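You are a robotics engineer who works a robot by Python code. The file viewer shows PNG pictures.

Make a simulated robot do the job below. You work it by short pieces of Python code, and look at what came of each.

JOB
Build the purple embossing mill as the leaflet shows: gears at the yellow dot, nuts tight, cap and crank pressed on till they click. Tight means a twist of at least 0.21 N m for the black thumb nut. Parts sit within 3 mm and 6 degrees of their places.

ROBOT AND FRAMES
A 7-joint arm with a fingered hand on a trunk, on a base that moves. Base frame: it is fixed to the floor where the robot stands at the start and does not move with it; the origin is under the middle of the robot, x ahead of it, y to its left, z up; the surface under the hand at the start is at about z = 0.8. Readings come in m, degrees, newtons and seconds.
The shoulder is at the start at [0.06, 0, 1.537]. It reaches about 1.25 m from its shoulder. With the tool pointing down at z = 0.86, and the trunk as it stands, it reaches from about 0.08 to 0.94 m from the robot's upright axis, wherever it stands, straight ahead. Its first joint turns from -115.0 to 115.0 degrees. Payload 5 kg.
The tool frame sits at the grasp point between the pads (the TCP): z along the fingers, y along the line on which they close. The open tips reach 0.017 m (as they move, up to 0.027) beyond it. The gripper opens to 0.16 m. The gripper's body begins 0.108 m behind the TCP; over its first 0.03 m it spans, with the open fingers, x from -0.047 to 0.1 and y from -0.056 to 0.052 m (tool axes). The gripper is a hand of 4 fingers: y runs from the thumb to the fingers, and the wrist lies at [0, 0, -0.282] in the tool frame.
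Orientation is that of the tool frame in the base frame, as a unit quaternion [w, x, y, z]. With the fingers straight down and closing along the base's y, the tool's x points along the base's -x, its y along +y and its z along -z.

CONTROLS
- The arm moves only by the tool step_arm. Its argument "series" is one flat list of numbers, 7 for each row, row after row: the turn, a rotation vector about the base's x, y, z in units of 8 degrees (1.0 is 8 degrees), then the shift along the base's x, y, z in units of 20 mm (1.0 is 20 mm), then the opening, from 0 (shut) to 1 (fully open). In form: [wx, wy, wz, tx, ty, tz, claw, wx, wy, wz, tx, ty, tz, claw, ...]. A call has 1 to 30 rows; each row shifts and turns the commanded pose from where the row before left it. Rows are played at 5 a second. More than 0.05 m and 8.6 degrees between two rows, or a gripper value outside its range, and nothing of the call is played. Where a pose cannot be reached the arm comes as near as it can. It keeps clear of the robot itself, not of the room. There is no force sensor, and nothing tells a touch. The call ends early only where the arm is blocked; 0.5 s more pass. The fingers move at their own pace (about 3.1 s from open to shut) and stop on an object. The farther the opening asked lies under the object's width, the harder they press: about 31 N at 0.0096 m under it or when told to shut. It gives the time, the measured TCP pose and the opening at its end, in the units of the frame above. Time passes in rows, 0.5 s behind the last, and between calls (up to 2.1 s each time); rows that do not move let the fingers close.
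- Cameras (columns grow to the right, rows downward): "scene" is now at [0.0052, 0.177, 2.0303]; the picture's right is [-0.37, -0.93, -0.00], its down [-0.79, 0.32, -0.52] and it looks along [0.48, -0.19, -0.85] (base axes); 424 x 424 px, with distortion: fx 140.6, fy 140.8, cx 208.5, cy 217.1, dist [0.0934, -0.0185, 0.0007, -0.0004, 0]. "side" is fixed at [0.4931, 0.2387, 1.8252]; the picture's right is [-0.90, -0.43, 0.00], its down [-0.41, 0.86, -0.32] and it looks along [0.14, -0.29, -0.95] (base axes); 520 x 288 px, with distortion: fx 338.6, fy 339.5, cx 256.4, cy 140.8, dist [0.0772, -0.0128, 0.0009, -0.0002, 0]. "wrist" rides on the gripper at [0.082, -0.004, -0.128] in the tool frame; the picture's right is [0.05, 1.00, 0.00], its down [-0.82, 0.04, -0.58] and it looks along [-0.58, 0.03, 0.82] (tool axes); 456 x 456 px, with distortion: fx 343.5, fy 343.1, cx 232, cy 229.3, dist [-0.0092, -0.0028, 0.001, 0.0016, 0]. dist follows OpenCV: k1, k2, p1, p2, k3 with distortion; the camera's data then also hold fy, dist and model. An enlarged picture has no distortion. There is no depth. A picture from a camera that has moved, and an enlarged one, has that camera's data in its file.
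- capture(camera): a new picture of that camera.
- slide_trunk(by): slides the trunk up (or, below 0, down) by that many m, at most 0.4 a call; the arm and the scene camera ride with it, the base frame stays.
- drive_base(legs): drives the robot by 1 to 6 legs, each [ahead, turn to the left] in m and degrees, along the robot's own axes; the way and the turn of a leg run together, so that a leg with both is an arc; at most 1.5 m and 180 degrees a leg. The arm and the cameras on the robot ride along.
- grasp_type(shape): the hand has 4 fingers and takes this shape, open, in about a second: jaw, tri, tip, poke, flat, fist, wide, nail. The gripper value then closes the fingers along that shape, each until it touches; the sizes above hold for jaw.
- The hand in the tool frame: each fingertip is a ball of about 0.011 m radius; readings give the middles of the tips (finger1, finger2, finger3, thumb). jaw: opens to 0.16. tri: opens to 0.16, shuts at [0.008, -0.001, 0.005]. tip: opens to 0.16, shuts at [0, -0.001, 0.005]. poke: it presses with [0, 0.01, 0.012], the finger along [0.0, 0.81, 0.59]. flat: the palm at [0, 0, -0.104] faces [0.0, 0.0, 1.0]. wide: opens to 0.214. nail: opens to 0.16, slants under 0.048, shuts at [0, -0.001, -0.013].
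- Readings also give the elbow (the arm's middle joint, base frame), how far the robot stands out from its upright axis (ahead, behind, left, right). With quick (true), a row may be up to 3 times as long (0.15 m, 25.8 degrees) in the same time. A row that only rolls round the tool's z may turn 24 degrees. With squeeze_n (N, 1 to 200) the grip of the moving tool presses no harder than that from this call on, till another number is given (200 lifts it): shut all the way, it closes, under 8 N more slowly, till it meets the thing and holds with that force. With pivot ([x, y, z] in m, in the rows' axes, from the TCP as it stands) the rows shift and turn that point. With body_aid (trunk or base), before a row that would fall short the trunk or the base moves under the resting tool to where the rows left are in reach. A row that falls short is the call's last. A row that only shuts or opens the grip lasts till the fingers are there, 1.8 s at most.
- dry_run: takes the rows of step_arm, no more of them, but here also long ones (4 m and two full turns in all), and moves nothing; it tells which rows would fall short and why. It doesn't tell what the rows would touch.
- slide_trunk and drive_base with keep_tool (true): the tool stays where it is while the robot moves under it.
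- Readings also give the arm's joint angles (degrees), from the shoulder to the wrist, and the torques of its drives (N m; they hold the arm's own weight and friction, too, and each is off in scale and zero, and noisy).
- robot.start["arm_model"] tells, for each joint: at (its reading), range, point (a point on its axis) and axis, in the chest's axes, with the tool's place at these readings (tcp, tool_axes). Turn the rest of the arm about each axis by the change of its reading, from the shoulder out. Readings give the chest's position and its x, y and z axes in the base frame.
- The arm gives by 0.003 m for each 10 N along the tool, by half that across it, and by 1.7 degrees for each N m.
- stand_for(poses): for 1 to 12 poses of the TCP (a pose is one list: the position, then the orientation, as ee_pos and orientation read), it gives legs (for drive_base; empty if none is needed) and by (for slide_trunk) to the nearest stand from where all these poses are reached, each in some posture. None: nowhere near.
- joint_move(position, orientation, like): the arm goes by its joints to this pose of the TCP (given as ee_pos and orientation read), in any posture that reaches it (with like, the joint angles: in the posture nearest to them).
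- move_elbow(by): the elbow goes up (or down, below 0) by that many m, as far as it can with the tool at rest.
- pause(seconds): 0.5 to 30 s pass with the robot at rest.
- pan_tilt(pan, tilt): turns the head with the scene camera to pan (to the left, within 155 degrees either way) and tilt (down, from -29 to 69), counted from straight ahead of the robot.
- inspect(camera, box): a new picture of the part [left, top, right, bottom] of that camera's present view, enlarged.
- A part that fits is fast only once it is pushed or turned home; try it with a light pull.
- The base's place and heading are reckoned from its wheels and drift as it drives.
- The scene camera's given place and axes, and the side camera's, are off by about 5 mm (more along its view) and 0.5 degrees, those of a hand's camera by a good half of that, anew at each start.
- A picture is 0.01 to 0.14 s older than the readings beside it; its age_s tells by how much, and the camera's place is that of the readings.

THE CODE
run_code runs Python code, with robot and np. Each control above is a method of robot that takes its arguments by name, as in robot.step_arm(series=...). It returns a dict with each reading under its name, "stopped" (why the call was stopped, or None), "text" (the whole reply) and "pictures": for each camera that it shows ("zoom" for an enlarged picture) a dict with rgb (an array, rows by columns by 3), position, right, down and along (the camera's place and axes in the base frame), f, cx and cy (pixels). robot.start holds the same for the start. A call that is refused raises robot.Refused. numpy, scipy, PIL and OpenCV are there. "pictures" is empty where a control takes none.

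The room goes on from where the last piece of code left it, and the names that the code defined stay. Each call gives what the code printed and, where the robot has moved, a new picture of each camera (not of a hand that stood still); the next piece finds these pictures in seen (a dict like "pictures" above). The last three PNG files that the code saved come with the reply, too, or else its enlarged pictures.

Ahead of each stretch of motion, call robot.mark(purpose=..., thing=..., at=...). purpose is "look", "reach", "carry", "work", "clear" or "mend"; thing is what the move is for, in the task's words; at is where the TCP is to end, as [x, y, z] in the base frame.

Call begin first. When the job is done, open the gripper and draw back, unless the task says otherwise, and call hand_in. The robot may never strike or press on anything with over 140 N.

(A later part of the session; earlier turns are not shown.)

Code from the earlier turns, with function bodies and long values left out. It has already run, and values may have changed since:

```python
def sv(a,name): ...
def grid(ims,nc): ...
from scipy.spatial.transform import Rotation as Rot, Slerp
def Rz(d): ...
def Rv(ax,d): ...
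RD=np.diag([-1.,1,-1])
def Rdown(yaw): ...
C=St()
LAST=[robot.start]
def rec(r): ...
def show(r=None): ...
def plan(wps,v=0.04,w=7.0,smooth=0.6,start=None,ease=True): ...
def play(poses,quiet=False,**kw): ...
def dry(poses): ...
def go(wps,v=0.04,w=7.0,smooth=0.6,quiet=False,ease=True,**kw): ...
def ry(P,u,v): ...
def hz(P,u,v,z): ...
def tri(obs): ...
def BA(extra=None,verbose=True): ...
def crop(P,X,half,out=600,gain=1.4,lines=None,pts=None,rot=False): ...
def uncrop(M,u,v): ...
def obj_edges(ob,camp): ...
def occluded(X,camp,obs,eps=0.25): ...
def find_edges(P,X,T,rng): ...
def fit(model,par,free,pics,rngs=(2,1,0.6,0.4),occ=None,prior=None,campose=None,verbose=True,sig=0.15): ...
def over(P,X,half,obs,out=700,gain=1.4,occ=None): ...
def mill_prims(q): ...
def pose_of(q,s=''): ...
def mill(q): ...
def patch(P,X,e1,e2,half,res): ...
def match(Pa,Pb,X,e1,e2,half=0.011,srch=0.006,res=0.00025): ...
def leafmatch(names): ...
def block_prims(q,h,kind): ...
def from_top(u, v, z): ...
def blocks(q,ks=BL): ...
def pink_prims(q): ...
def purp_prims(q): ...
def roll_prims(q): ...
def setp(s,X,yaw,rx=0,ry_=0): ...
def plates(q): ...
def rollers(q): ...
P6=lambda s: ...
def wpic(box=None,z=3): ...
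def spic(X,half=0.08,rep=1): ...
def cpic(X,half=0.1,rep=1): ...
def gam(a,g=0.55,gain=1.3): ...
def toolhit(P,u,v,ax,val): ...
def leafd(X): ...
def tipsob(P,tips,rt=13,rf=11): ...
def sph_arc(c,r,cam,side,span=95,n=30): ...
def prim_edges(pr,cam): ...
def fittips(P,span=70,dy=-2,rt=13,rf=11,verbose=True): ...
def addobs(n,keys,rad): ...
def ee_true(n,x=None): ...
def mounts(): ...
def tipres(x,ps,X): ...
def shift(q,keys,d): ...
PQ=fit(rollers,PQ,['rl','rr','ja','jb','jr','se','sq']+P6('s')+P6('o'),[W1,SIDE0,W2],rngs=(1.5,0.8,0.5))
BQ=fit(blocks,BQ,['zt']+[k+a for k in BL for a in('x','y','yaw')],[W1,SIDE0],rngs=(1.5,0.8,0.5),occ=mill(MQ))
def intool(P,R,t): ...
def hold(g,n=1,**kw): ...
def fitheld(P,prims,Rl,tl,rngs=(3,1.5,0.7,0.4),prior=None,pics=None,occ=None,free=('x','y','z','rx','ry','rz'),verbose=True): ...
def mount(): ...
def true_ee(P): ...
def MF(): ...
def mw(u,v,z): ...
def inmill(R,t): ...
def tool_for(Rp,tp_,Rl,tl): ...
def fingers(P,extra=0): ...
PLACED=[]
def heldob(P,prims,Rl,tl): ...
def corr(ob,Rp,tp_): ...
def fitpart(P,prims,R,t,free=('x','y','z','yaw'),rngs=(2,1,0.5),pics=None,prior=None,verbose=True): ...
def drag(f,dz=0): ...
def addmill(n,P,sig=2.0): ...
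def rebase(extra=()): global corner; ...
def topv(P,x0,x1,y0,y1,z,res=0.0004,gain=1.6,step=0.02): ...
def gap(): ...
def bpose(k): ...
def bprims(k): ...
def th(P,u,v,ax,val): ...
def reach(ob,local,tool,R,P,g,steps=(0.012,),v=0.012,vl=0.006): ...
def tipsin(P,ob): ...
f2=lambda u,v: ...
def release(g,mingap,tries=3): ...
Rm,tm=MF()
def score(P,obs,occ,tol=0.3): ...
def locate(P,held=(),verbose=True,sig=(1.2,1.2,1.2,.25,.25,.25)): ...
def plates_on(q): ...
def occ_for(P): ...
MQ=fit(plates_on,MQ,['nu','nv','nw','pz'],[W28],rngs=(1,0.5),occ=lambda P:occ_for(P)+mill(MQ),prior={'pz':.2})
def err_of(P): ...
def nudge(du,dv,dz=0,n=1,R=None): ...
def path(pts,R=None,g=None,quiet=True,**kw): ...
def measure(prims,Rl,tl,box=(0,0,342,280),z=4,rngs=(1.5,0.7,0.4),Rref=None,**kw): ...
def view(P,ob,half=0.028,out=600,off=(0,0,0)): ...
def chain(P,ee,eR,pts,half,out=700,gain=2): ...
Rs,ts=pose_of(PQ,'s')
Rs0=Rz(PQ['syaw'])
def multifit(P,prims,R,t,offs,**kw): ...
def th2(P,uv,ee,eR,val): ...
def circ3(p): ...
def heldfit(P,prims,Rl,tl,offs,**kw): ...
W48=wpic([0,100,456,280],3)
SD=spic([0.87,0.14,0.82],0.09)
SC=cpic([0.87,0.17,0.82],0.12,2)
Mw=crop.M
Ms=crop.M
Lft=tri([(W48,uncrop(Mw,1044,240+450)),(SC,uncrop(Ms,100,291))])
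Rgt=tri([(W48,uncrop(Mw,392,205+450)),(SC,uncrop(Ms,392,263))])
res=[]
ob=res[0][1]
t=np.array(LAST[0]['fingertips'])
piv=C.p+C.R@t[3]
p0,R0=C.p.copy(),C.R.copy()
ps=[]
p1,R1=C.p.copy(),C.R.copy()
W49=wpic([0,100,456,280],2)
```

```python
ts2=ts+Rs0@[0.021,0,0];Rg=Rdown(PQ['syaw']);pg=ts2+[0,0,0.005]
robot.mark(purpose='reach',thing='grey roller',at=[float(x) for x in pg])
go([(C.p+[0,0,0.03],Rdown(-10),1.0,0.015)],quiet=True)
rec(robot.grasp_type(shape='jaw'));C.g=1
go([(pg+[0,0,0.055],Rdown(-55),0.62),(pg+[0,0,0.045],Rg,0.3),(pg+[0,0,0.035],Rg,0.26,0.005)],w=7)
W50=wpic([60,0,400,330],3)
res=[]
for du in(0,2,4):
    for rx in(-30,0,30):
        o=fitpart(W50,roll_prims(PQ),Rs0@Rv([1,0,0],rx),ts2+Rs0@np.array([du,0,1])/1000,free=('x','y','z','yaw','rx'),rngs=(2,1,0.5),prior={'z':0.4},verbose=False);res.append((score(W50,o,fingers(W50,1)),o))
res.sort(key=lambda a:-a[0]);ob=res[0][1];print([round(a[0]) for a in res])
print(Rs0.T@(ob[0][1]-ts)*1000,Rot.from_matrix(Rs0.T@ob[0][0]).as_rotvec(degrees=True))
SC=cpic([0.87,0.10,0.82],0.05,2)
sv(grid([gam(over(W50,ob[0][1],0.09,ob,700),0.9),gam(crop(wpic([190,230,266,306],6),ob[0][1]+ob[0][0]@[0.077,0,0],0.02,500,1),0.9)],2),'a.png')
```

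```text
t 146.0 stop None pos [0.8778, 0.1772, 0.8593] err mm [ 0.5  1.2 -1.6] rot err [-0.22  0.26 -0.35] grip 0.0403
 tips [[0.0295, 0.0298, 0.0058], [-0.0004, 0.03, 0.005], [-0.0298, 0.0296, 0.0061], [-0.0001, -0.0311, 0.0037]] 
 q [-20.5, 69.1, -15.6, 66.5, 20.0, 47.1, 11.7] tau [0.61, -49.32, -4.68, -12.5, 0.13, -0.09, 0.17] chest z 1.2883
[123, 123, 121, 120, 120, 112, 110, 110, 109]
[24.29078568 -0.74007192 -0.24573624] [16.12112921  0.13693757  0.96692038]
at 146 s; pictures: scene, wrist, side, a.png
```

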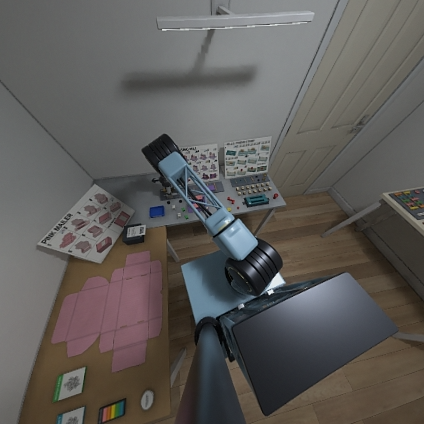

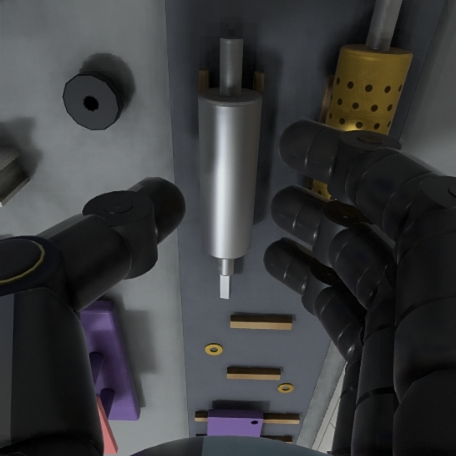

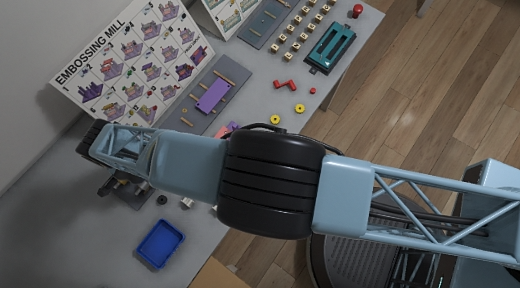

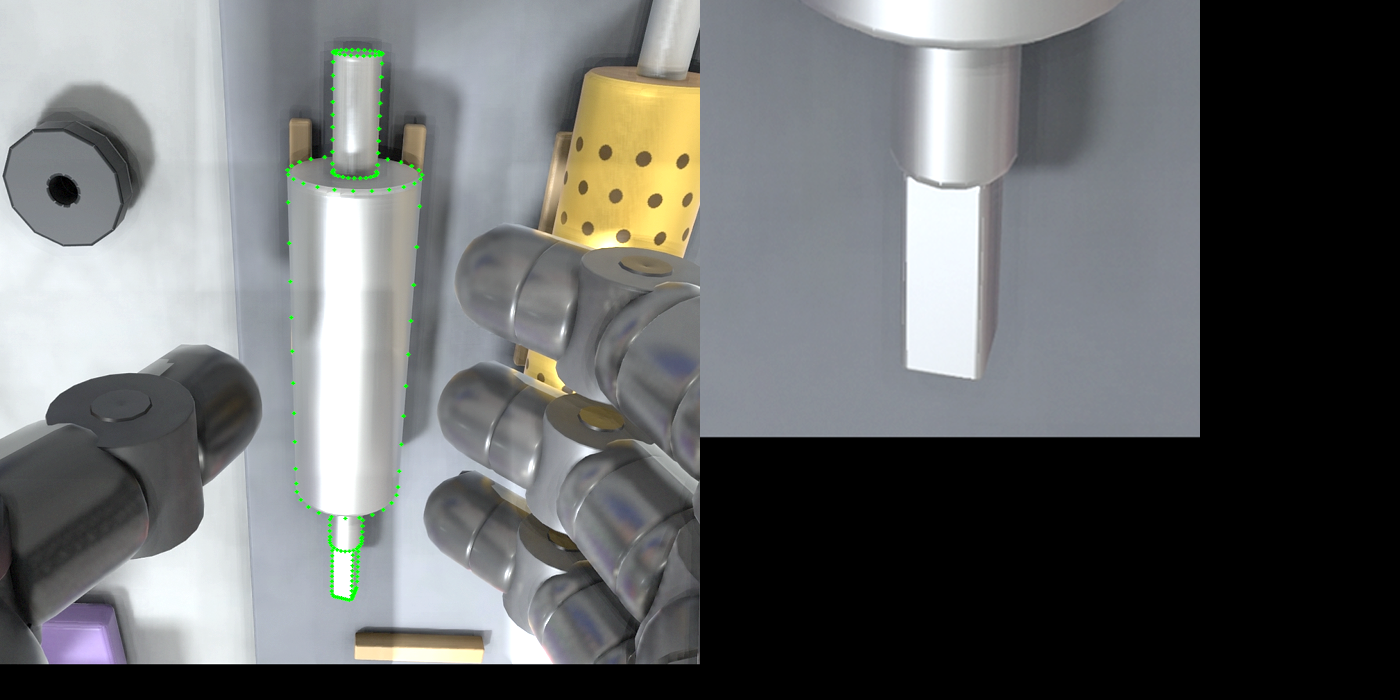

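```python
Ry=Rz(np.degrees(np.arctan2(ob[0][0][1,0],ob[0][0][0,0])));roll_s=15.
Rg=Rv(Ry[:,0],4)@Ry@RD
ob0=[(Ry,ob[0][1],ob[0][2])]
reach(ob0,[1,-1.0,1.2],[0,0.5,4.7],Rg,W50,0.24)
W51=wpic([100,0,400,330],3)
ob=multifit(W51,roll_prims(PQ),*ob[0][:2],[(a,0,b) for a in(-1.5,0,1.5) for b in(-1,1)],rngs=(1.2,0.7,0.4),free=('x','y','z','yaw'),prior={'z':0.5});tipsin(W51,[(Ry,ob[0][1])])
sv(gam(over(W51,ob[0][1],0.09,ob,700),0.9),'a.png')
```

```text
t 147.5 stop None pos [0.8749, 0.1737, 0.8292] err mm [-0.5  1.3 -0.1] rot err [-0.23  0.03 -0.21] grip 0.0396
 tips [[0.0295, 0.0298, 0.0058], [-0.0004, 0.03, 0.005], [-0.0298, 0.0296, 0.0061], [0.0002, -0.0312, 0.0038]] 
 q [-21.1, 69.8, -15.3, 70.2, 20.0, 38.8, 10.5] tau [-0.29, -48.63, -3.38, -11.67, 0.04, -0.17, 0.25] chest z 1.2884
scores [62, 54, 45, 45, 43, 42] shift [ 0.6   0.8  -1.05]
tips in part frame [array([ 1.5, 29.6,  5.1]), array([  0.7, -31.5,   2.2])]
at 148 s; pictures: scene, wrist, side, a.png
```

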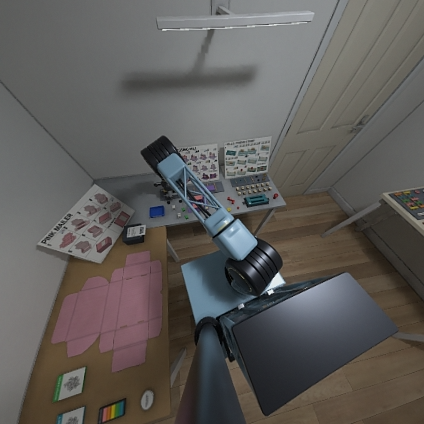

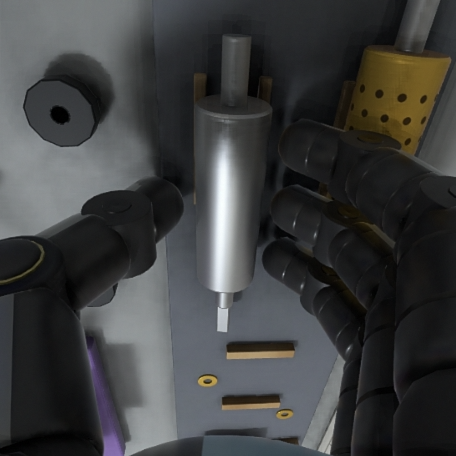

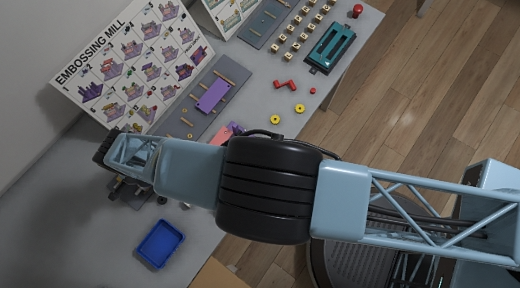

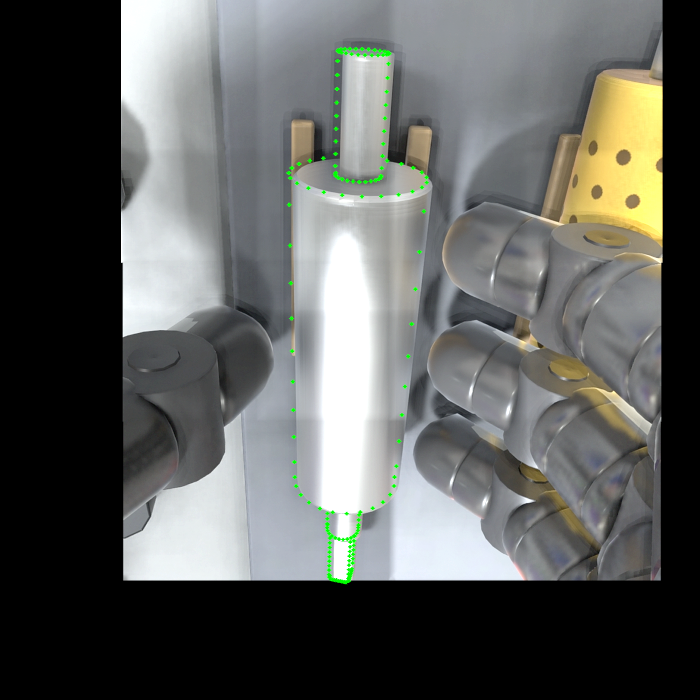

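```python
R1=Rv(Ry[:,0],-1.5)@C.R;p1=C.p+Ry@[0,0.0005,-0.002]
play([(p1,R1,0.21),(p1,R1,0.0)],squeeze_n=14)
if LAST[0]['grip_width']>0.029: hold(0.0,1)
robot.mark(purpose='carry',thing='grey roller',at=[0.70,0.0,0.88])
go([(C.p+[0,0,0.005],None,0,0.003),(C.p+[0,0,0.012],None,0,0.005)])
W52=wpic([100,0,400,360],3)
Rl=C.R.T@Ry@Rv([1,0,0],15);tl=np.array([1,0,6.5])
Rl,tl,ob=heldfit(W52,roll_prims(PQ),Rl,tl,[(a,c,b) for a in(-1,1) for b in(-2,0,2) for c in(-1.5,1.5)],rngs=(1.5,0.7,0.4),free=('x','y','z','yaw','rx','ry'),prior={'rx':4});tipsin(W52,[(Ry,ob[0][1])])
print(tl,inmill(*ob[0][:2])[1])
sv(gam(over(W52,ob[0][1],0.09,ob,700),0.9),'a.png')
```

```text
t 148.8 stop None pos [0.878, 0.1741, 0.829] err mm [2.1 1.8 1.7] rot err [ 0.04 -0.11 -0.27] grip 0.0286
 tips [[0.0303, 0.0241, 0.0059], [0.0006, 0.0239, 0.0062], [-0.0294, 0.0243, 0.0057], [0.0003, -0.024, 0.0033]] 
 q [-20.5, 70.5, -14.9, 68.6, 20.0, 40.9, 10.4] tau [1.59, -47.53, -4.51, -11.52, 0.02, -0.1, 0.17] chest z 1.2884
t 150.3 stop None pos [0.8766, 0.173, 0.839] err mm [ 0.7  0.7 -0.3] rot err [ 0.13 -0.03 -0.27] grip 0.0271
 tips [[0.0303, 0.0241, 0.0059], [0.0006, 0.0239, 0.0062], [-0.0294, 0.0243, 0.0057], [0.0003, -0.024, 0.0033]] 
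 q [-21.1, 69.4, -16.1, 69.3, 21.3, 41.7, 9.5] tau [0.9, -52.91, -5.61, -14.5, 0.1, -0.14, 0.21] chest z 1.2865
scores [118, 111, 110, 109, 95, 94, 88, 87, 75, 66, 64, 54] shift [0.84 0.84 0.57]
tips in part frame [array([-0.3, 23.2,  0.6]), array([ -0.3, -24.8,   1.4])]
[0.16173398 0.69594617 5.76411765] [ 3.17472923  0.59572704 -0.21823505]
at 150 s; pictures: scene, wrist, side, a.png
```

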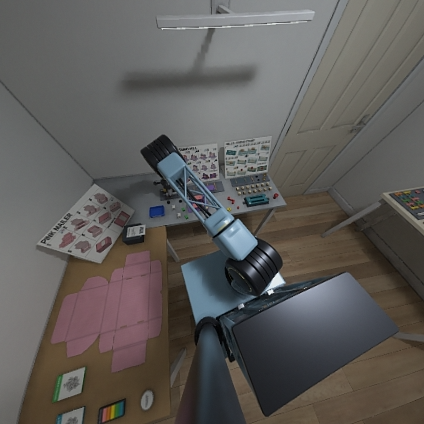

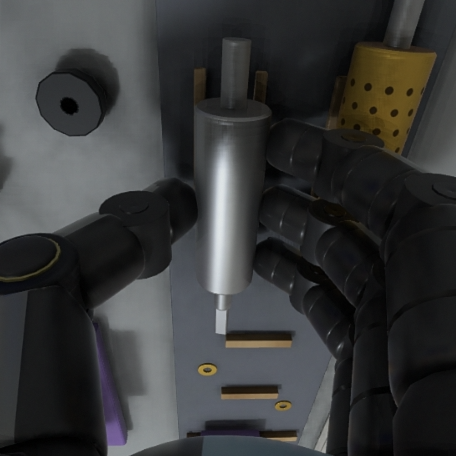

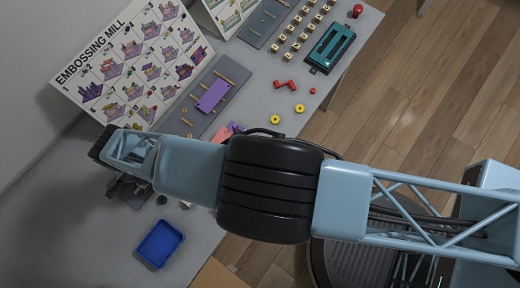

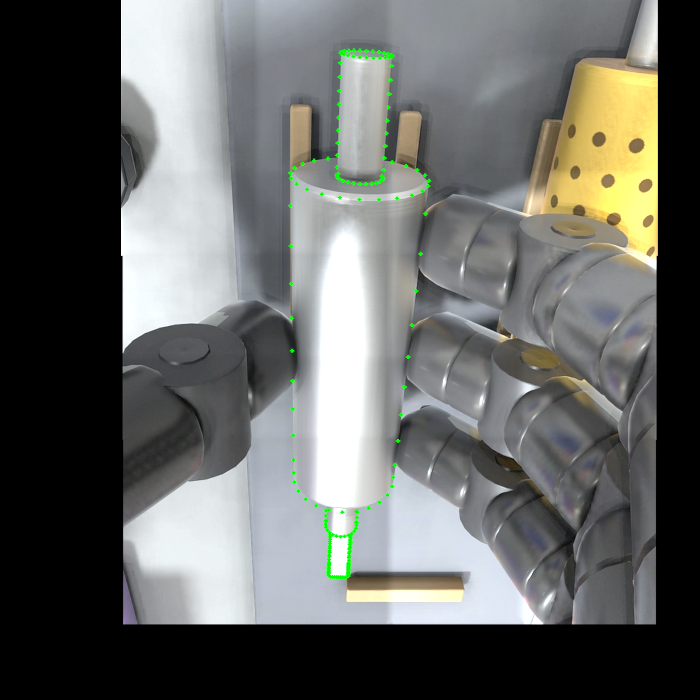

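```python
def level(Rp):
    """frame with the same roll as Rp about the mill's u axis"""
    r=Rot.from_matrix(Rm.T@Rp).as_euler('xyz',degrees=True);return Rm@Rv([1,0,0],r[0]),r[0]
Rp,roll=level(ob[0][0]);print(roll)
pT,RT=tool_for(Rp,mw(-0.45,0,62),Rl,tl);print(pT)
ps=plan([(C.p+[-0.004,-0.003,0.04],None,0,0.012),(C.p+[-0.04,-0.035,0.11],RT,0,0.022),(pT+[0.015,0.015,0.075],RT,0,0.028),(pT+[0,0,0.05],RT,0,0.012),(pT+[0,0,0.028],RT,0,0.008)],smooth=0.9)
dry(ps);play(ps,squeeze_n=16)
def measure_r(prims,Rl,tl,box=(60,0,400,360),z=4,offs=None):
    P=wpic(list(box),z)
    locate(P,heldob(P,prims,Rl,tl))
    eR,ee=true_ee(P);res=[]
    for o in offs or [(0,0,0),(1,0,1),(-1,0,1),(0,1,2),(0,-1,2),(0,0,-1)]:
        R_,t_,ob=fitheld(P,prims,Rl,tl+np.array(o),occ=fingers(P,-1)+mill(MQ)+PLACED,rngs=(1.2,0.7,0.4),verbose=False,prior={'rx':3});res.append((score(P,ob,fingers(P,0)),R_,t_,ob))
    res.sort(key=lambda a:-a[0]);_,Rl,tl,ob=res[0]
    t,r=inmill(*ob[0][:2]);print([round(a[0]) for a in res],'in tool',np.round(tl,2),'| PART in mill',np.round(t,2),'rot',np.round(r,2),'| arm err',err_of(P))
    return P,Rl,tl,ob
W53,Rl,tl,ob=measure_r(roll_prims(PQ),Rl,tl)
sv(view(W53,ob,0.085,1000)[:,200:800],'a.png')
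```

```text
3.1737033439103275
[0.69962282 0.00035253 0.87984521]
21 rows: every row is in reach
t 155.0 stop None pos [0.6998, 0.0018, 0.9078] err mm [ 0.2  1.4 -0. ] rot err [-0.23  0.35  0.07] grip 0.0259
 tips [[0.0303, 0.0241, 0.0059], [0.0, 0.0232, 0.0059], [-0.0306, 0.023, 0.0072], [0.0003, -0.024, 0.0033]] 
 q [-10.8, 48.6, -12.9, 107.7, 20.6, 23.8, -6.7] tau [0.44, -41.86, -3.21, -9.24, 0.08, -0.17, 0.2] chest z 1.2869
locate scores [356, 356, 356] TCP-read [ 0.37 -0.13 -1.11] rot [-0.19  0.3  -0.02]
[131, 131, 122, 121, 117, 112] in tool [0.16 0.53 6.05] | PART in mill [-1.78  0.09 88.54] rot [ 1.44 -0.21 -0.23] | arm err [-1.39  0.32 -1.15]
at 155 s; pictures: scene, wrist, side, a.png
```

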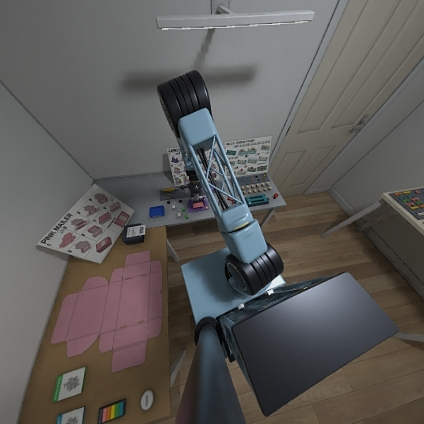

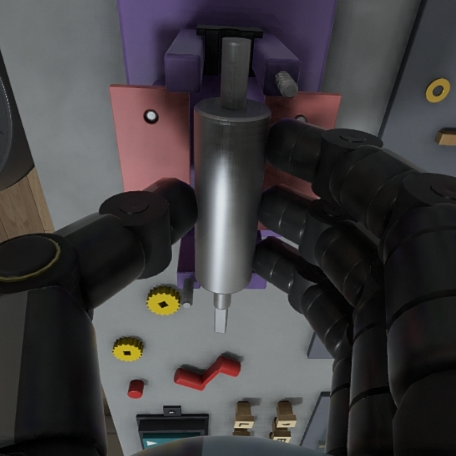

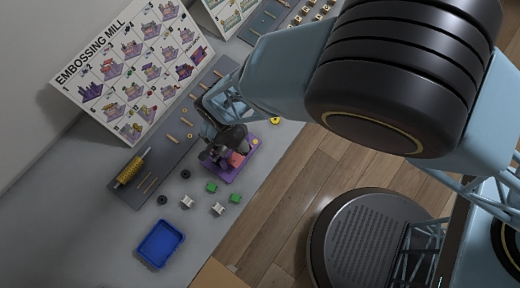

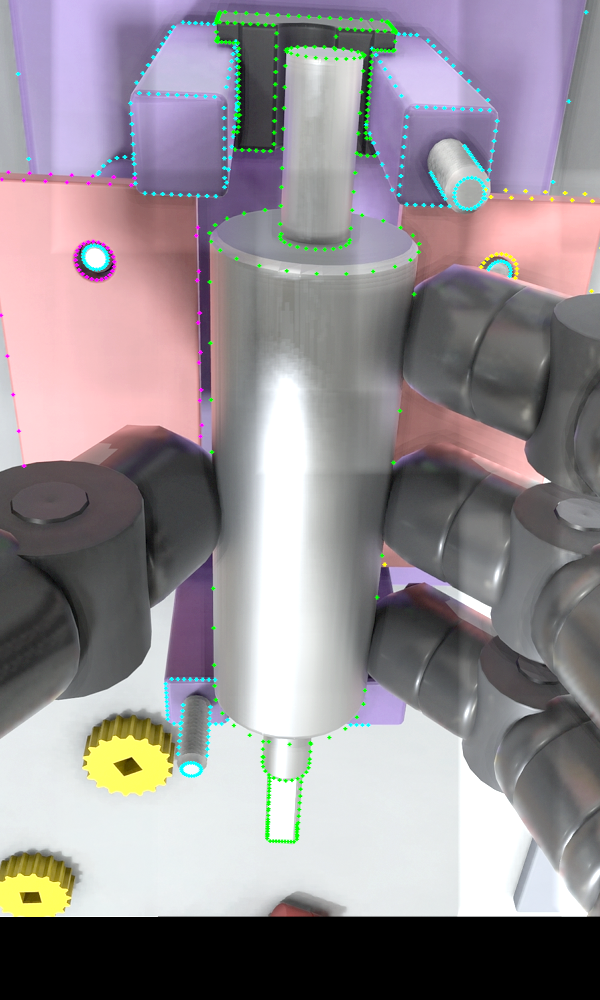

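```python
p,R=corr(ob,Rm@Rv([1,0,0],1.44),mw(-0.45,0,62.3))
go([(p+[0,0,0.01],R,0),(p,R,0,0.004)],v=0.008)
W54,Rl,tl,ob=measure_r(roll_prims(PQ),Rl,tl)
eR,ee=true_ee(W54);print([np.round(Rm.T@(ee+eR@np.array(t)-tm)*1000,1) for t in LAST[0]['fingertips']])
sv(view(W54,ob,0.085,1000)[:,200:800],'a.png')
```

```text
t 156.5 stop None pos [0.7008, 0.0003, 0.8814] err mm [ 1.5  1.3 -0.2] rot err [ 0.04  0.18 -0.31] grip 0.0259
 tips [[0.0303, 0.0241, 0.0059], [0.0, 0.0232, 0.0059], [-0.0306, 0.023, 0.0072], [0.0003, -0.024, 0.0033]] 
 q [-9.1, 50.9, -11.1, 107.2, 21.2, 21.5, -7.7] tau [0.57, -43.09, -2.97, -9.75, 0.11, -0.22, 0.17] chest z 1.2869
locate scores [368, 368, 367] TCP-read [-1.28 -0.81 -0.97] rot [-0.17  0.37  0.  ]
[128, 128, 119, 119, 118, 108] in tool [0.13 0.53 6.41] | PART in mill [ 0.48 -0.14 61.93] rot [ 1.24 -0.03 -0.27] | arm err [-0.48  0.15 -1.16]
[array([-29.6,  23.5,  62.8]), array([ 0.7, 22.5, 63.3]), array([31.3, 22.2, 62.4]), array([  0.2, -24.8,  64.2])]
at 156 s; pictures: scene, wrist, side, a.png
```

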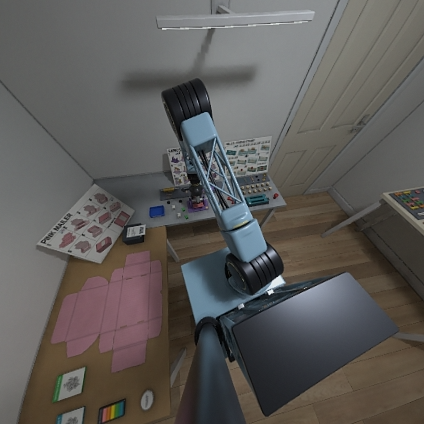

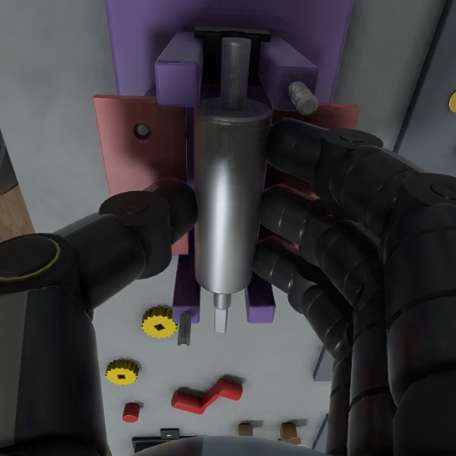

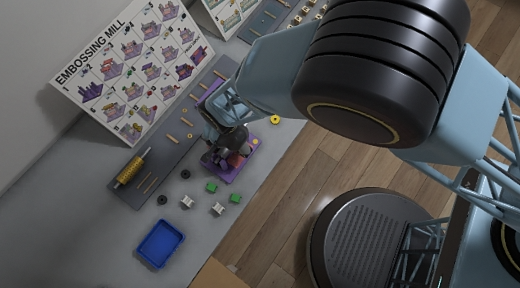

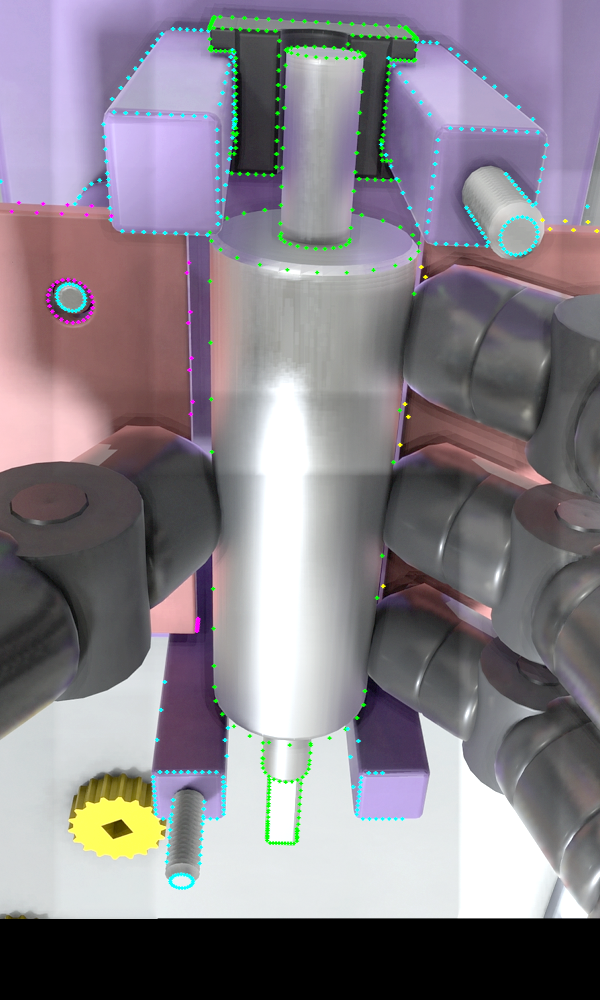

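```python
path([(-0.3,0,-0.8)])
W55,Rl,tl,ob=measure_r(roll_prims(PQ),Rl,tl)
sv(view(W55,ob,0.03,600,(-45,0,-8)),'a.png')
```

```text
locate scores [365, 364, 364] TCP-read [-1.23 -0.7  -1.  ] rot [-0.17  0.38 -0.  ]
[132, 130, 129, 119, 117, 113] in tool [-0.12  0.56  7.94] | PART in mill [ 0.66 -0.24 60.68] rot [ 1.24 -1.02 -0.32] | arm err [-0.26 -0.02 -0.1 ]
at 157 s; pictures: scene, wrist, side, a.png
```

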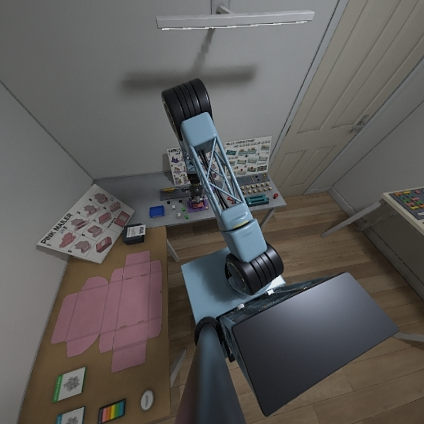

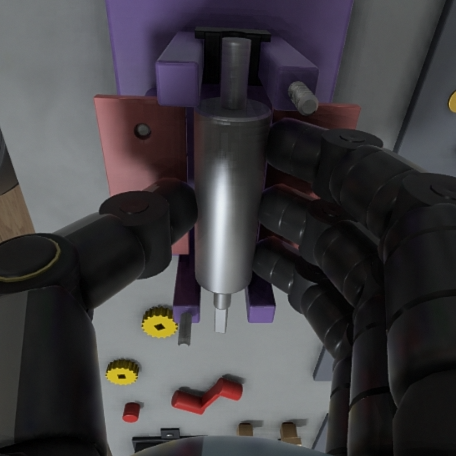

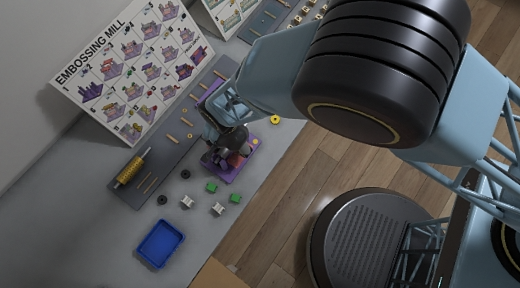

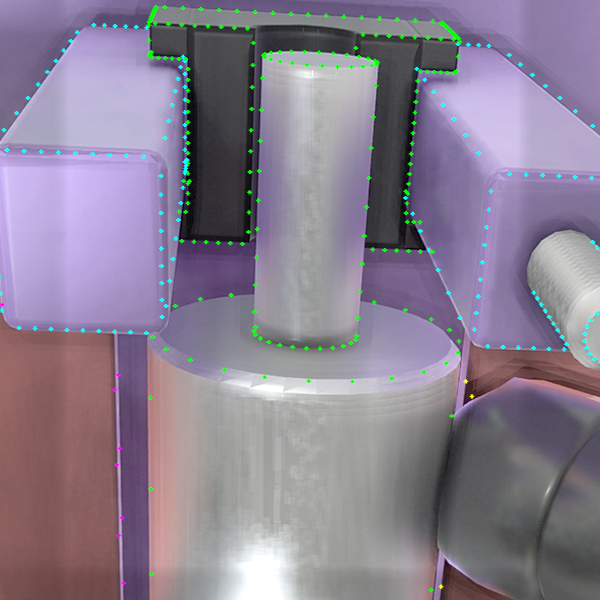

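```python
path([(-0.7,0,0)])
W56,Rl,tl,ob=measure_r(roll_prims(PQ),Rl,np.array([0.13,0.53,6.4]));print(LAST[0]['joint angles'],LAST[0]['joint torques'])
sv(np.zeros((8,8,3),np.uint8),'a.png')
```

```text
locate scores [367, 367, 367] TCP-read [ 0.24  0.61 -0.8 ] rot [-0.11  0.28 -0.07]
[130, 130, 129, 125, 117, 107] in tool [-0.08  0.54  7.74] | PART in mill [-0.93 -0.76 59.86] rot [ 1.25 -0.9  -0.31] | arm err [-1.11 -0.52 -1.1 ]
[-9.2, 51.0, -11.1, 107.2, 21.2, 21.4, -7.6] [0.65, -42.39, -3.5, -9.36, -0.03, -0.19, 0.3]
at 157 s; pictures: scene, wrist, side, a.png
```

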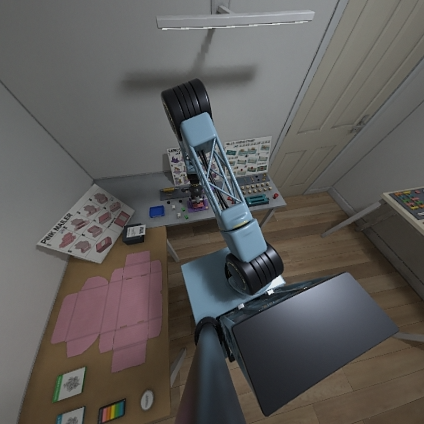

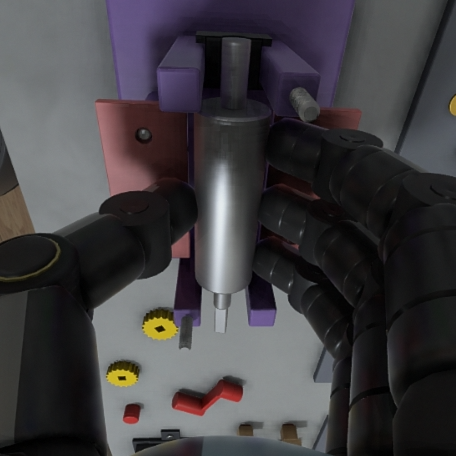

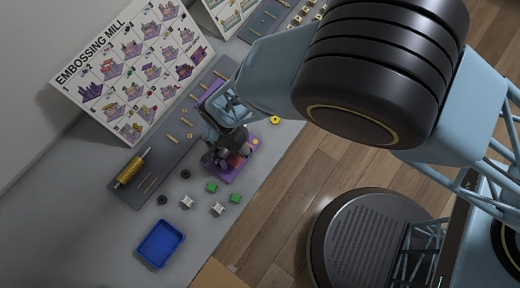

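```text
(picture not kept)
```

```python
robot.mark(purpose='clear',thing='grey roller',at=[float(x) for x in C.p+[0,0,0.06]])
play([(C.p,C.R,0.235)],quiet=True)
if gap()<33: play([(C.p,C.R,0.235)],quiet=True)
show()
W57=wpic([60,0,400,360],4);locate(W57)
res=[]
for rx in(-30,0,30):
  for du in(-1,0.5):
    o=fitpart(W57,roll_prims(PQ),Rm@Rv([1,0,0],rx),mw(du,0,32.2),free=('x','y','z','yaw','rx'),rngs=(1.5,0.8,0.5),verbose=False);res.append((score(W57,o,fingers(W57,1)+mill(MQ)+PLACED),o))
res.sort(key=lambda a:-a[0]);ob=res[0][1];print([round(a[0]) for a in res],inmill(*ob[0][:2]))
sv(view(W57,ob,0.095,1000)[:,200:800],'a.png')
```

```text
t 158.5 stop None pos [0.6995, 0.0002, 0.8827] err mm [0.  0.2 1.9] rot err [ 0.04  0.18 -0.31] grip 0.0357
 tips [[0.0303, 0.0292, 0.006], [-0.0004, 0.0293, 0.0053], [-0.0301, 0.0286, 0.0062], [-0.001, -0.031, 0.0038]] 
 q [-9.2, 51.0, -11.1, 107.2, 21.2, 21.5, -7.6] tau [0.83, -38.69, -3.3, -8.09, 0.09, -0.2, 0.22] chest z 1.2869
locate scores [463, 462, 461] TCP-read [-0.14  0.97 -2.37] rot [-0.14  0.3  -0.11]
[136, 134, 129, 127, 116, 110] (array([ 0.23965746, -0.45694331, 32.62340351]), array([27.38686033, -0.05737378, -0.23629583]))
at 159 s; pictures: scene, wrist, side, a.png
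```

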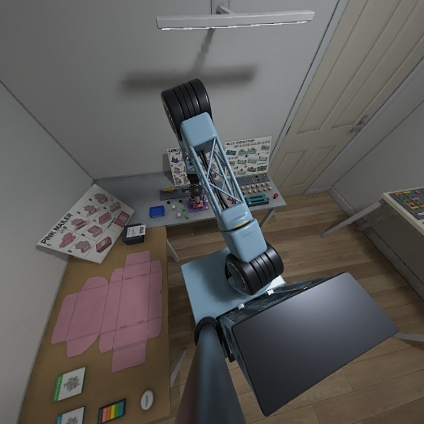

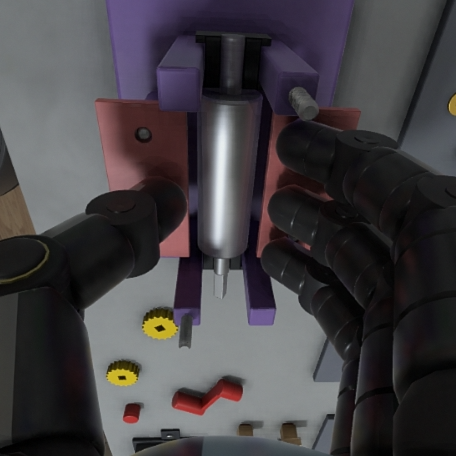

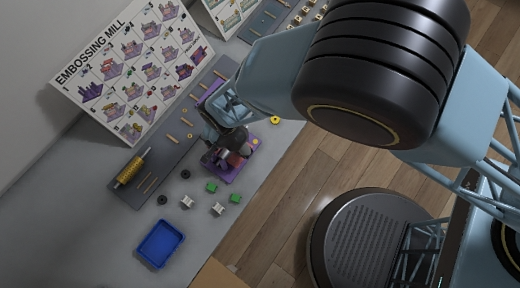

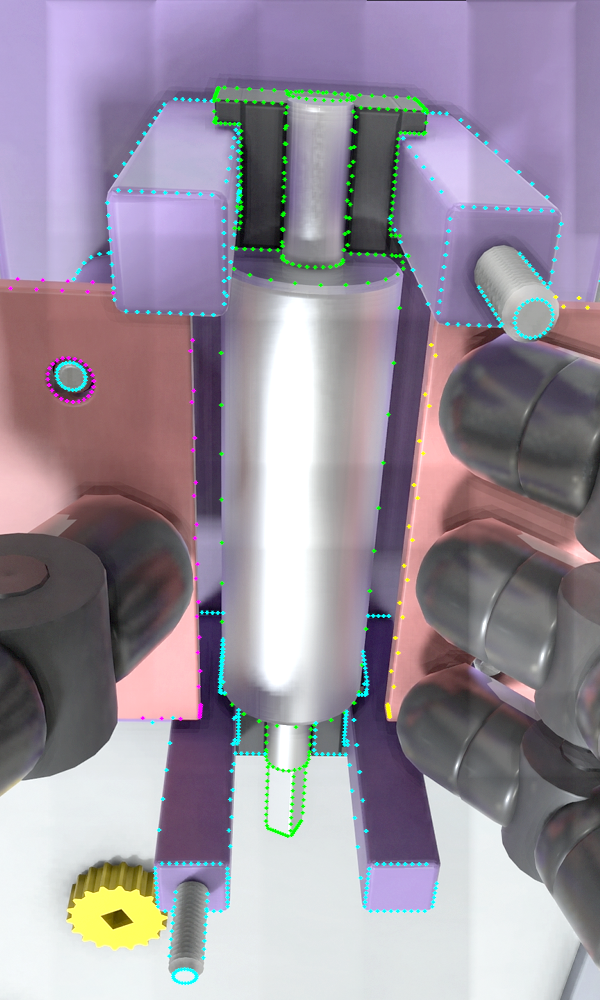

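```python
GREY=[ob[0][0].copy(),ob[0][1].copy()];PLACED.append((*GREY,roll_prims(PQ)))
Rk,tk=bpose('w2');Rg=Rdown(BQ['w2yaw']+90);Rg=Rv(Rg[:,0],-3)@Rg
print(Rg@[0,1,0])
if (Rg@[0,1,0])[2]<0: Rg=Rv(Rg[:,0],6)@Rg
pg=tk+[0,0,0.035]
go([(C.p+[0,0,0.02],None,0.24,0.012),(C.p+[0,0.0,0.06],None,0.5,0.025),([0.68,0.07,0.955],Rdown(-70),1.0)],quiet=True)
robot.mark(purpose='reach',thing='first white block',at=[float(x) for x in pg])
rec(robot.grasp_type(shape='tip'));C.g=1
ps=plan([(pg+[0.003,-0.015,0.10],Rg,0.4),(pg+[0,0,0.055],Rg,0.21,0.02),(pg+[0,0,0.026],Rg,0.20,0.01)],v=0.02,w=5)
dry(ps);play(ps)
W58=wpic([100,60,350,280],3)
ob=fitpart(W58,bprims('w'),Rk,tk,rngs=(3,1.5,0.5));tipsin(W58,ob)
sv(gam(over(W58,tk+[0,0,0.02],0.045,ob,500,1.1),0.9),'a.png')
```

```text
[0.23462397 0.97067633 0.05233596]
19 rows: every row is in reach
t 166.3 stop None pos [0.6511, 0.1724, 0.8604] err mm [0.7 0.6 1.1] rot err [ 0.12  0.01 -0.43] grip 0.0319
 tips [[0.0301, 0.1246, -0.0148], [-0.0005, 0.0263, 0.0059], [-0.0293, 0.1219, -0.0122], [-0.0007, -0.0296, 0.0041]] 
 q [-9.8, 52.0, 6.6, 109.4, -8.0, 17.7, -54.7] tau [1.01, -40.1, 1.94, -7.01, 0.13, -0.11, 0.22] chest z 1.2874
x=652.52(0.10) y=169.96(0.02) z=798.69(0.19) yaw=-0.15(0.07)
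  wrist n=190 med=0.06mm
tips in part frame [array([-27.6,   0.1,  54.8]), array([28.3,  0.1, 53.7])]
at 166 s; pictures: scene, wrist, side, a.png
```

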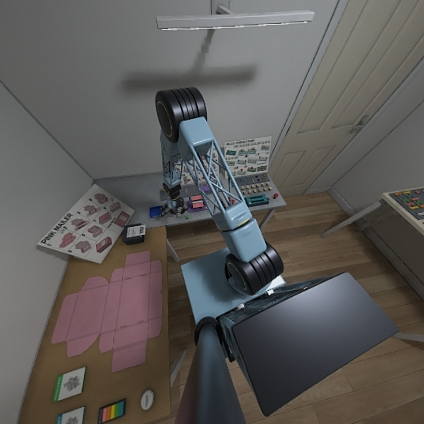

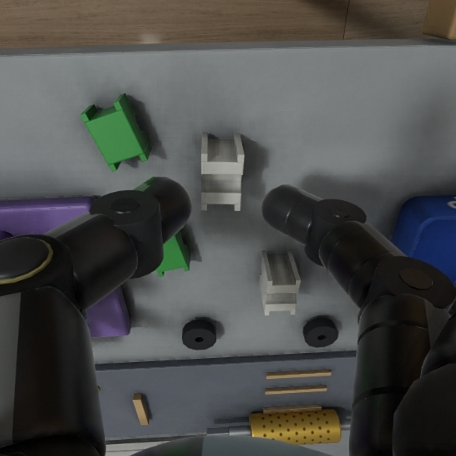

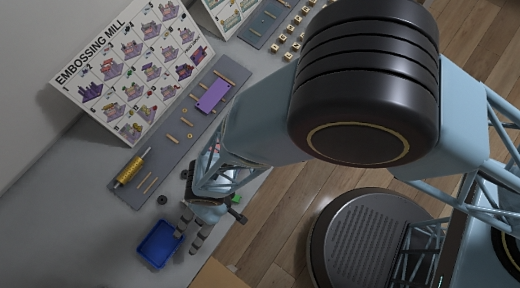

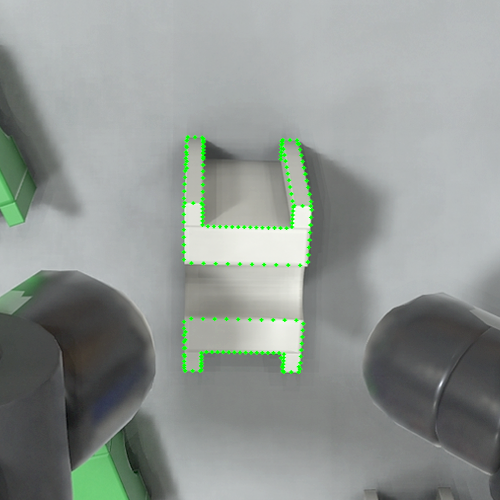

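```python
reach(ob,[0,0,30.3],[0,-0.6,5.0],Rg,W58,0.20)
def grab_lift(n_close=4,lift=(3,10,20,32,42,48,50),sq=10):
    p0=C.p.copy()
    return play([(p0+[0,0,0.00005*(i+1)],C.R,0.0) for i in range(n_close)]+[(p0+[0,0,h/1000],C.R,0.0) for h in lift],squeeze_n=sq)
robot.mark(purpose='carry',thing='first white block',at=[0.71,0.054,0.88])
Rl=Rg.T@ob[0][0];tl=np.array([0,-0.6,5.0])-Rl@[0,0,30.3]
grab_lift()
W59=wpic([130,100,330,280],4)
Rl,tl,ob=fitheld(W59,bprims('w'),Rl,tl,occ=fingers(W59,-1));tipsin(W59,ob)
print('tilt',np.degrees(np.arcsin(ob[0][0][2,:2])))
sv(gam(over(W59,ob[0][1]+[0,0,0.02],0.03,ob,500,1.1,occ=fingers(W59,-1)),0.9),'a.png')
```

```text
t 167.7 stop None pos [0.6518, 0.1704, 0.835] err mm [ 1.  -0.5 -0.3] rot err [ 0.12  0.01 -0.43] grip 0.0319
 tips [[0.0302, 0.1244, -0.0153], [-0.0005, 0.0263, 0.0059], [-0.0293, 0.1219, -0.0122], [-0.0007, -0.0296, 0.0041]] 
 q [-9.8, 54.6, 6.2, 108.3, -8.4, 16.1, -54.7] tau [1.6, -40.8, 2.43, -7.09, 0.08, -0.05, 0.14] chest z 1.2874
t 171.1 stop None pos [0.65, 0.171, 0.8852] err mm [-0.8  0.1 -0.1] rot err [ 0.12  0.01 -0.43] grip 0.0166
 tips [[0.0301, 0.0997, 0.0031], [0.0, 0.0173, 0.0062], [-0.0304, 0.1062, -0.0002], [-0.0004, -0.0207, 0.0024]] 
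 q [-9.1, 49.3, 7.2, 110.3, -8.3, 19.5, -54.5] tau [0.49, -37.85, 2.38, -7.86, 0.28, 0.01, 0.26] chest z 1.2874
x=0.21(0.14) y=-2.63(0.04) z=35.17(0.19) rx=0.86(0.09) ry=-0.35(0.17) rz=-0.12(0.09)
  wrist n=167 med=0.09mm
  in tool: t [ 0.21 -2.63 35.17] rot [  3.31   2.75 -89.93]
tips in part frame [array([-17.9,   0.4,  30.2]), array([20.2,  0.8, 31.5])]
tilt [0.8862651  0.31143496]
at 171 s; pictures: scene, wrist, side, a.png
```

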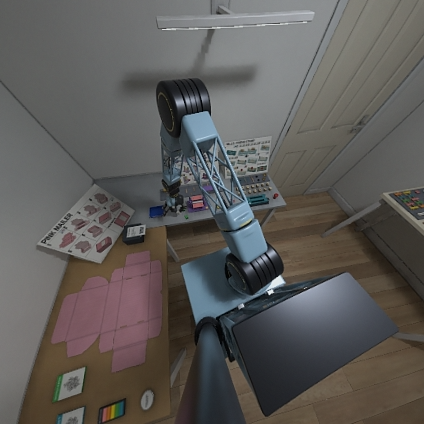

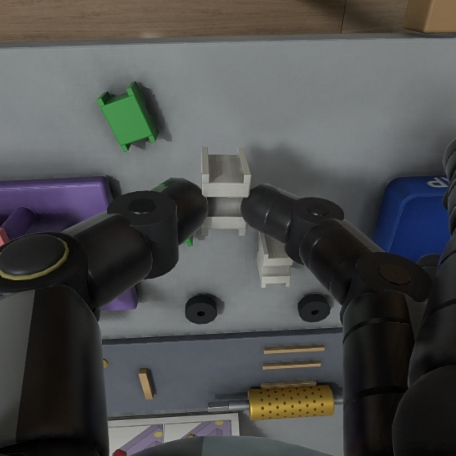

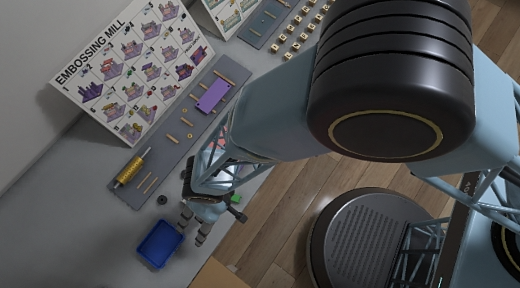

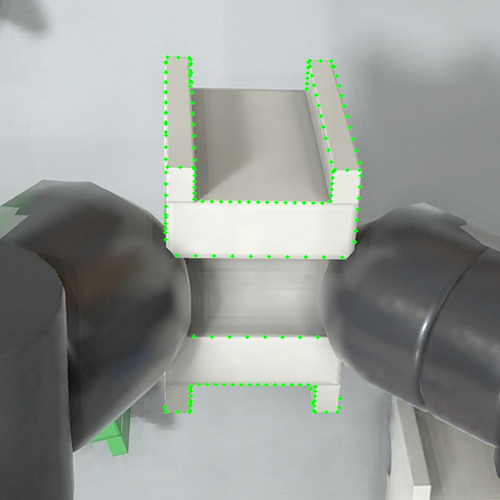

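```python
pT,RT=tool_for(Rm,mw(-55.15-0.4,0.3,MQ['H']+1.5),Rl,tl);print(pT)
ps=plan([(C.p+[0.005,-0.015,0.065],None,0),(pT+[-0.008,0.025,0.04],RT,0),(pT+[0,0.001,0.022],RT,0,0.02),(pT+[0,0,0.004],RT,0,0.008)],v=0.035)
dry(ps);play(ps)
W60,Rl,tl,ob=measure(bprims('w'),Rl,tl)
sv(view(W60,ob,0.028,600,(0,-6,8)),'a.png')
```

```text
[0.71070933 0.05469953 0.92865642]
11 rows: every row is in reach
t 173.7 stop None pos [0.7103, 0.0553, 0.9312] err mm [-0.4  0.6 -1.5] rot err [-0.13 -0.17 -0.04] grip 0.0166
 tips [[0.0301, 0.0997, 0.0031], [0.0, 0.0173, 0.0062], [-0.0298, 0.1072, -0.0006], [-0.0004, -0.0207, 0.0024]] 
 q [5.0, 47.3, 10.8, 105.0, -8.9, 27.9, -70.0] tau [0.1, -38.26, 3.03, -10.38, 0.11, -0.19, 0.28] chest z 1.2873
in tool [ 0.42 -2.85 34.71] [  3.66   2.99 -89.77] | PART in mill [-55.67  -0.2   84.83] rot [ 0.25 -0.24 -0.26] | arm err [-0.29 -0.41 -0.88] TCP-read [ 0.1 -0.2  0.6]
at 174 s; pictures: scene, wrist, side, a.png
```

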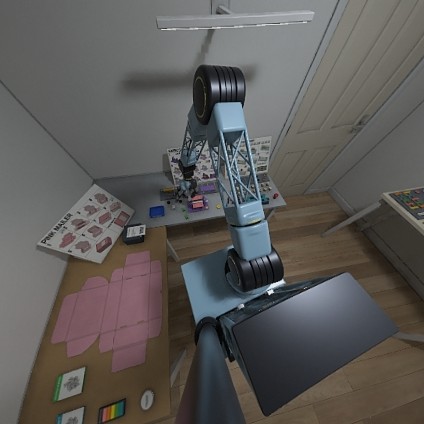

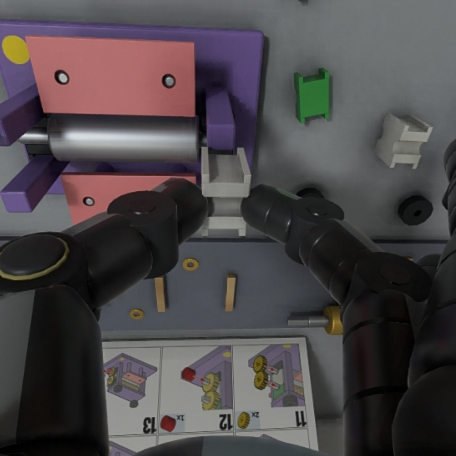

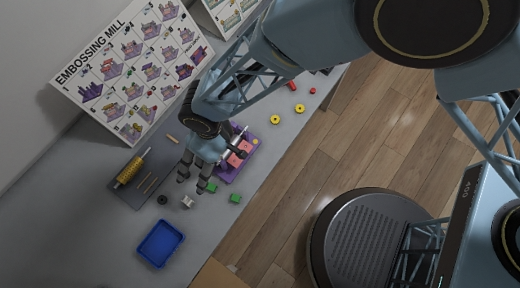

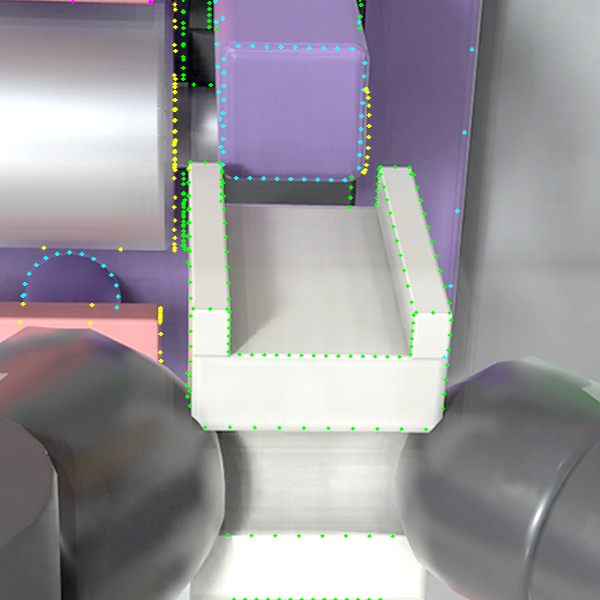

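```python
path([(0.3,0.05,-1.6),(0.5,0.1,-3.3)])
W61,Rl,tl,ob=measure(bprims('w'),Rl,tl)
sv(view(W61,ob,0.02,500,(0,-10,3)),'a.png')
```

```text
in tool [ 0.42 -2.86 34.73] [  3.65   3.01 -89.74] | PART in mill [-54.79  -0.46  82.18] rot [ 0.24 -0.15 -0.26] | arm err [ 0.14 -0.77 -0.21] TCP-read [0.  0.4 0.7]
at 174 s; pictures: scene, wrist, side, a.png
```

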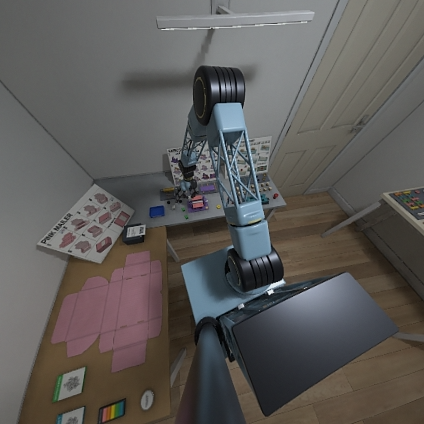

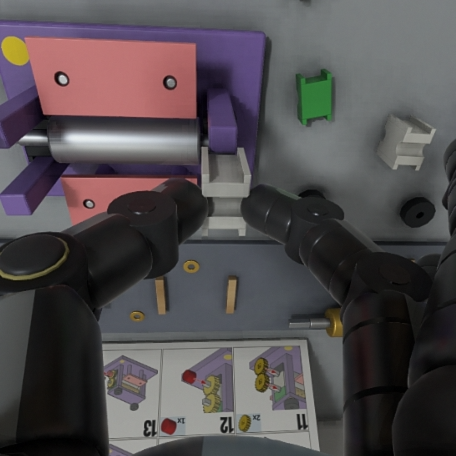

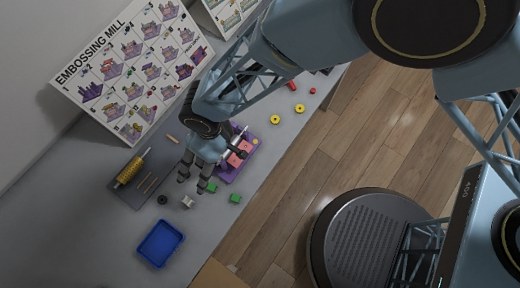

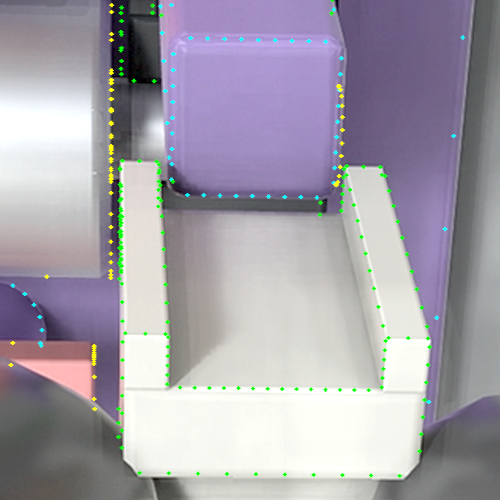

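```python
path([(0,0.2,-1.0),(0,0.3,-2.5),(0,0.3,-4.3),(0,0.3,-6.5)])
W62,Rl,tl,ob=measure(bprims('w'),Rl,tl)
sv(view(W62,ob,0.022,450,(0,-10,5)),'a.png')
```

```text
in tool [ 0.53 -2.86 34.64] [  3.53   3.07 -89.74] | PART in mill [-55.22   0.13  74.37] rot [ 0.08 -0.27 -0.3 ] | arm err [-0.38 -0.35 -1.6 ] TCP-read [-0.4 -0.8 -0.1]
at 176 s; pictures: scene, wrist, side, a.png
```

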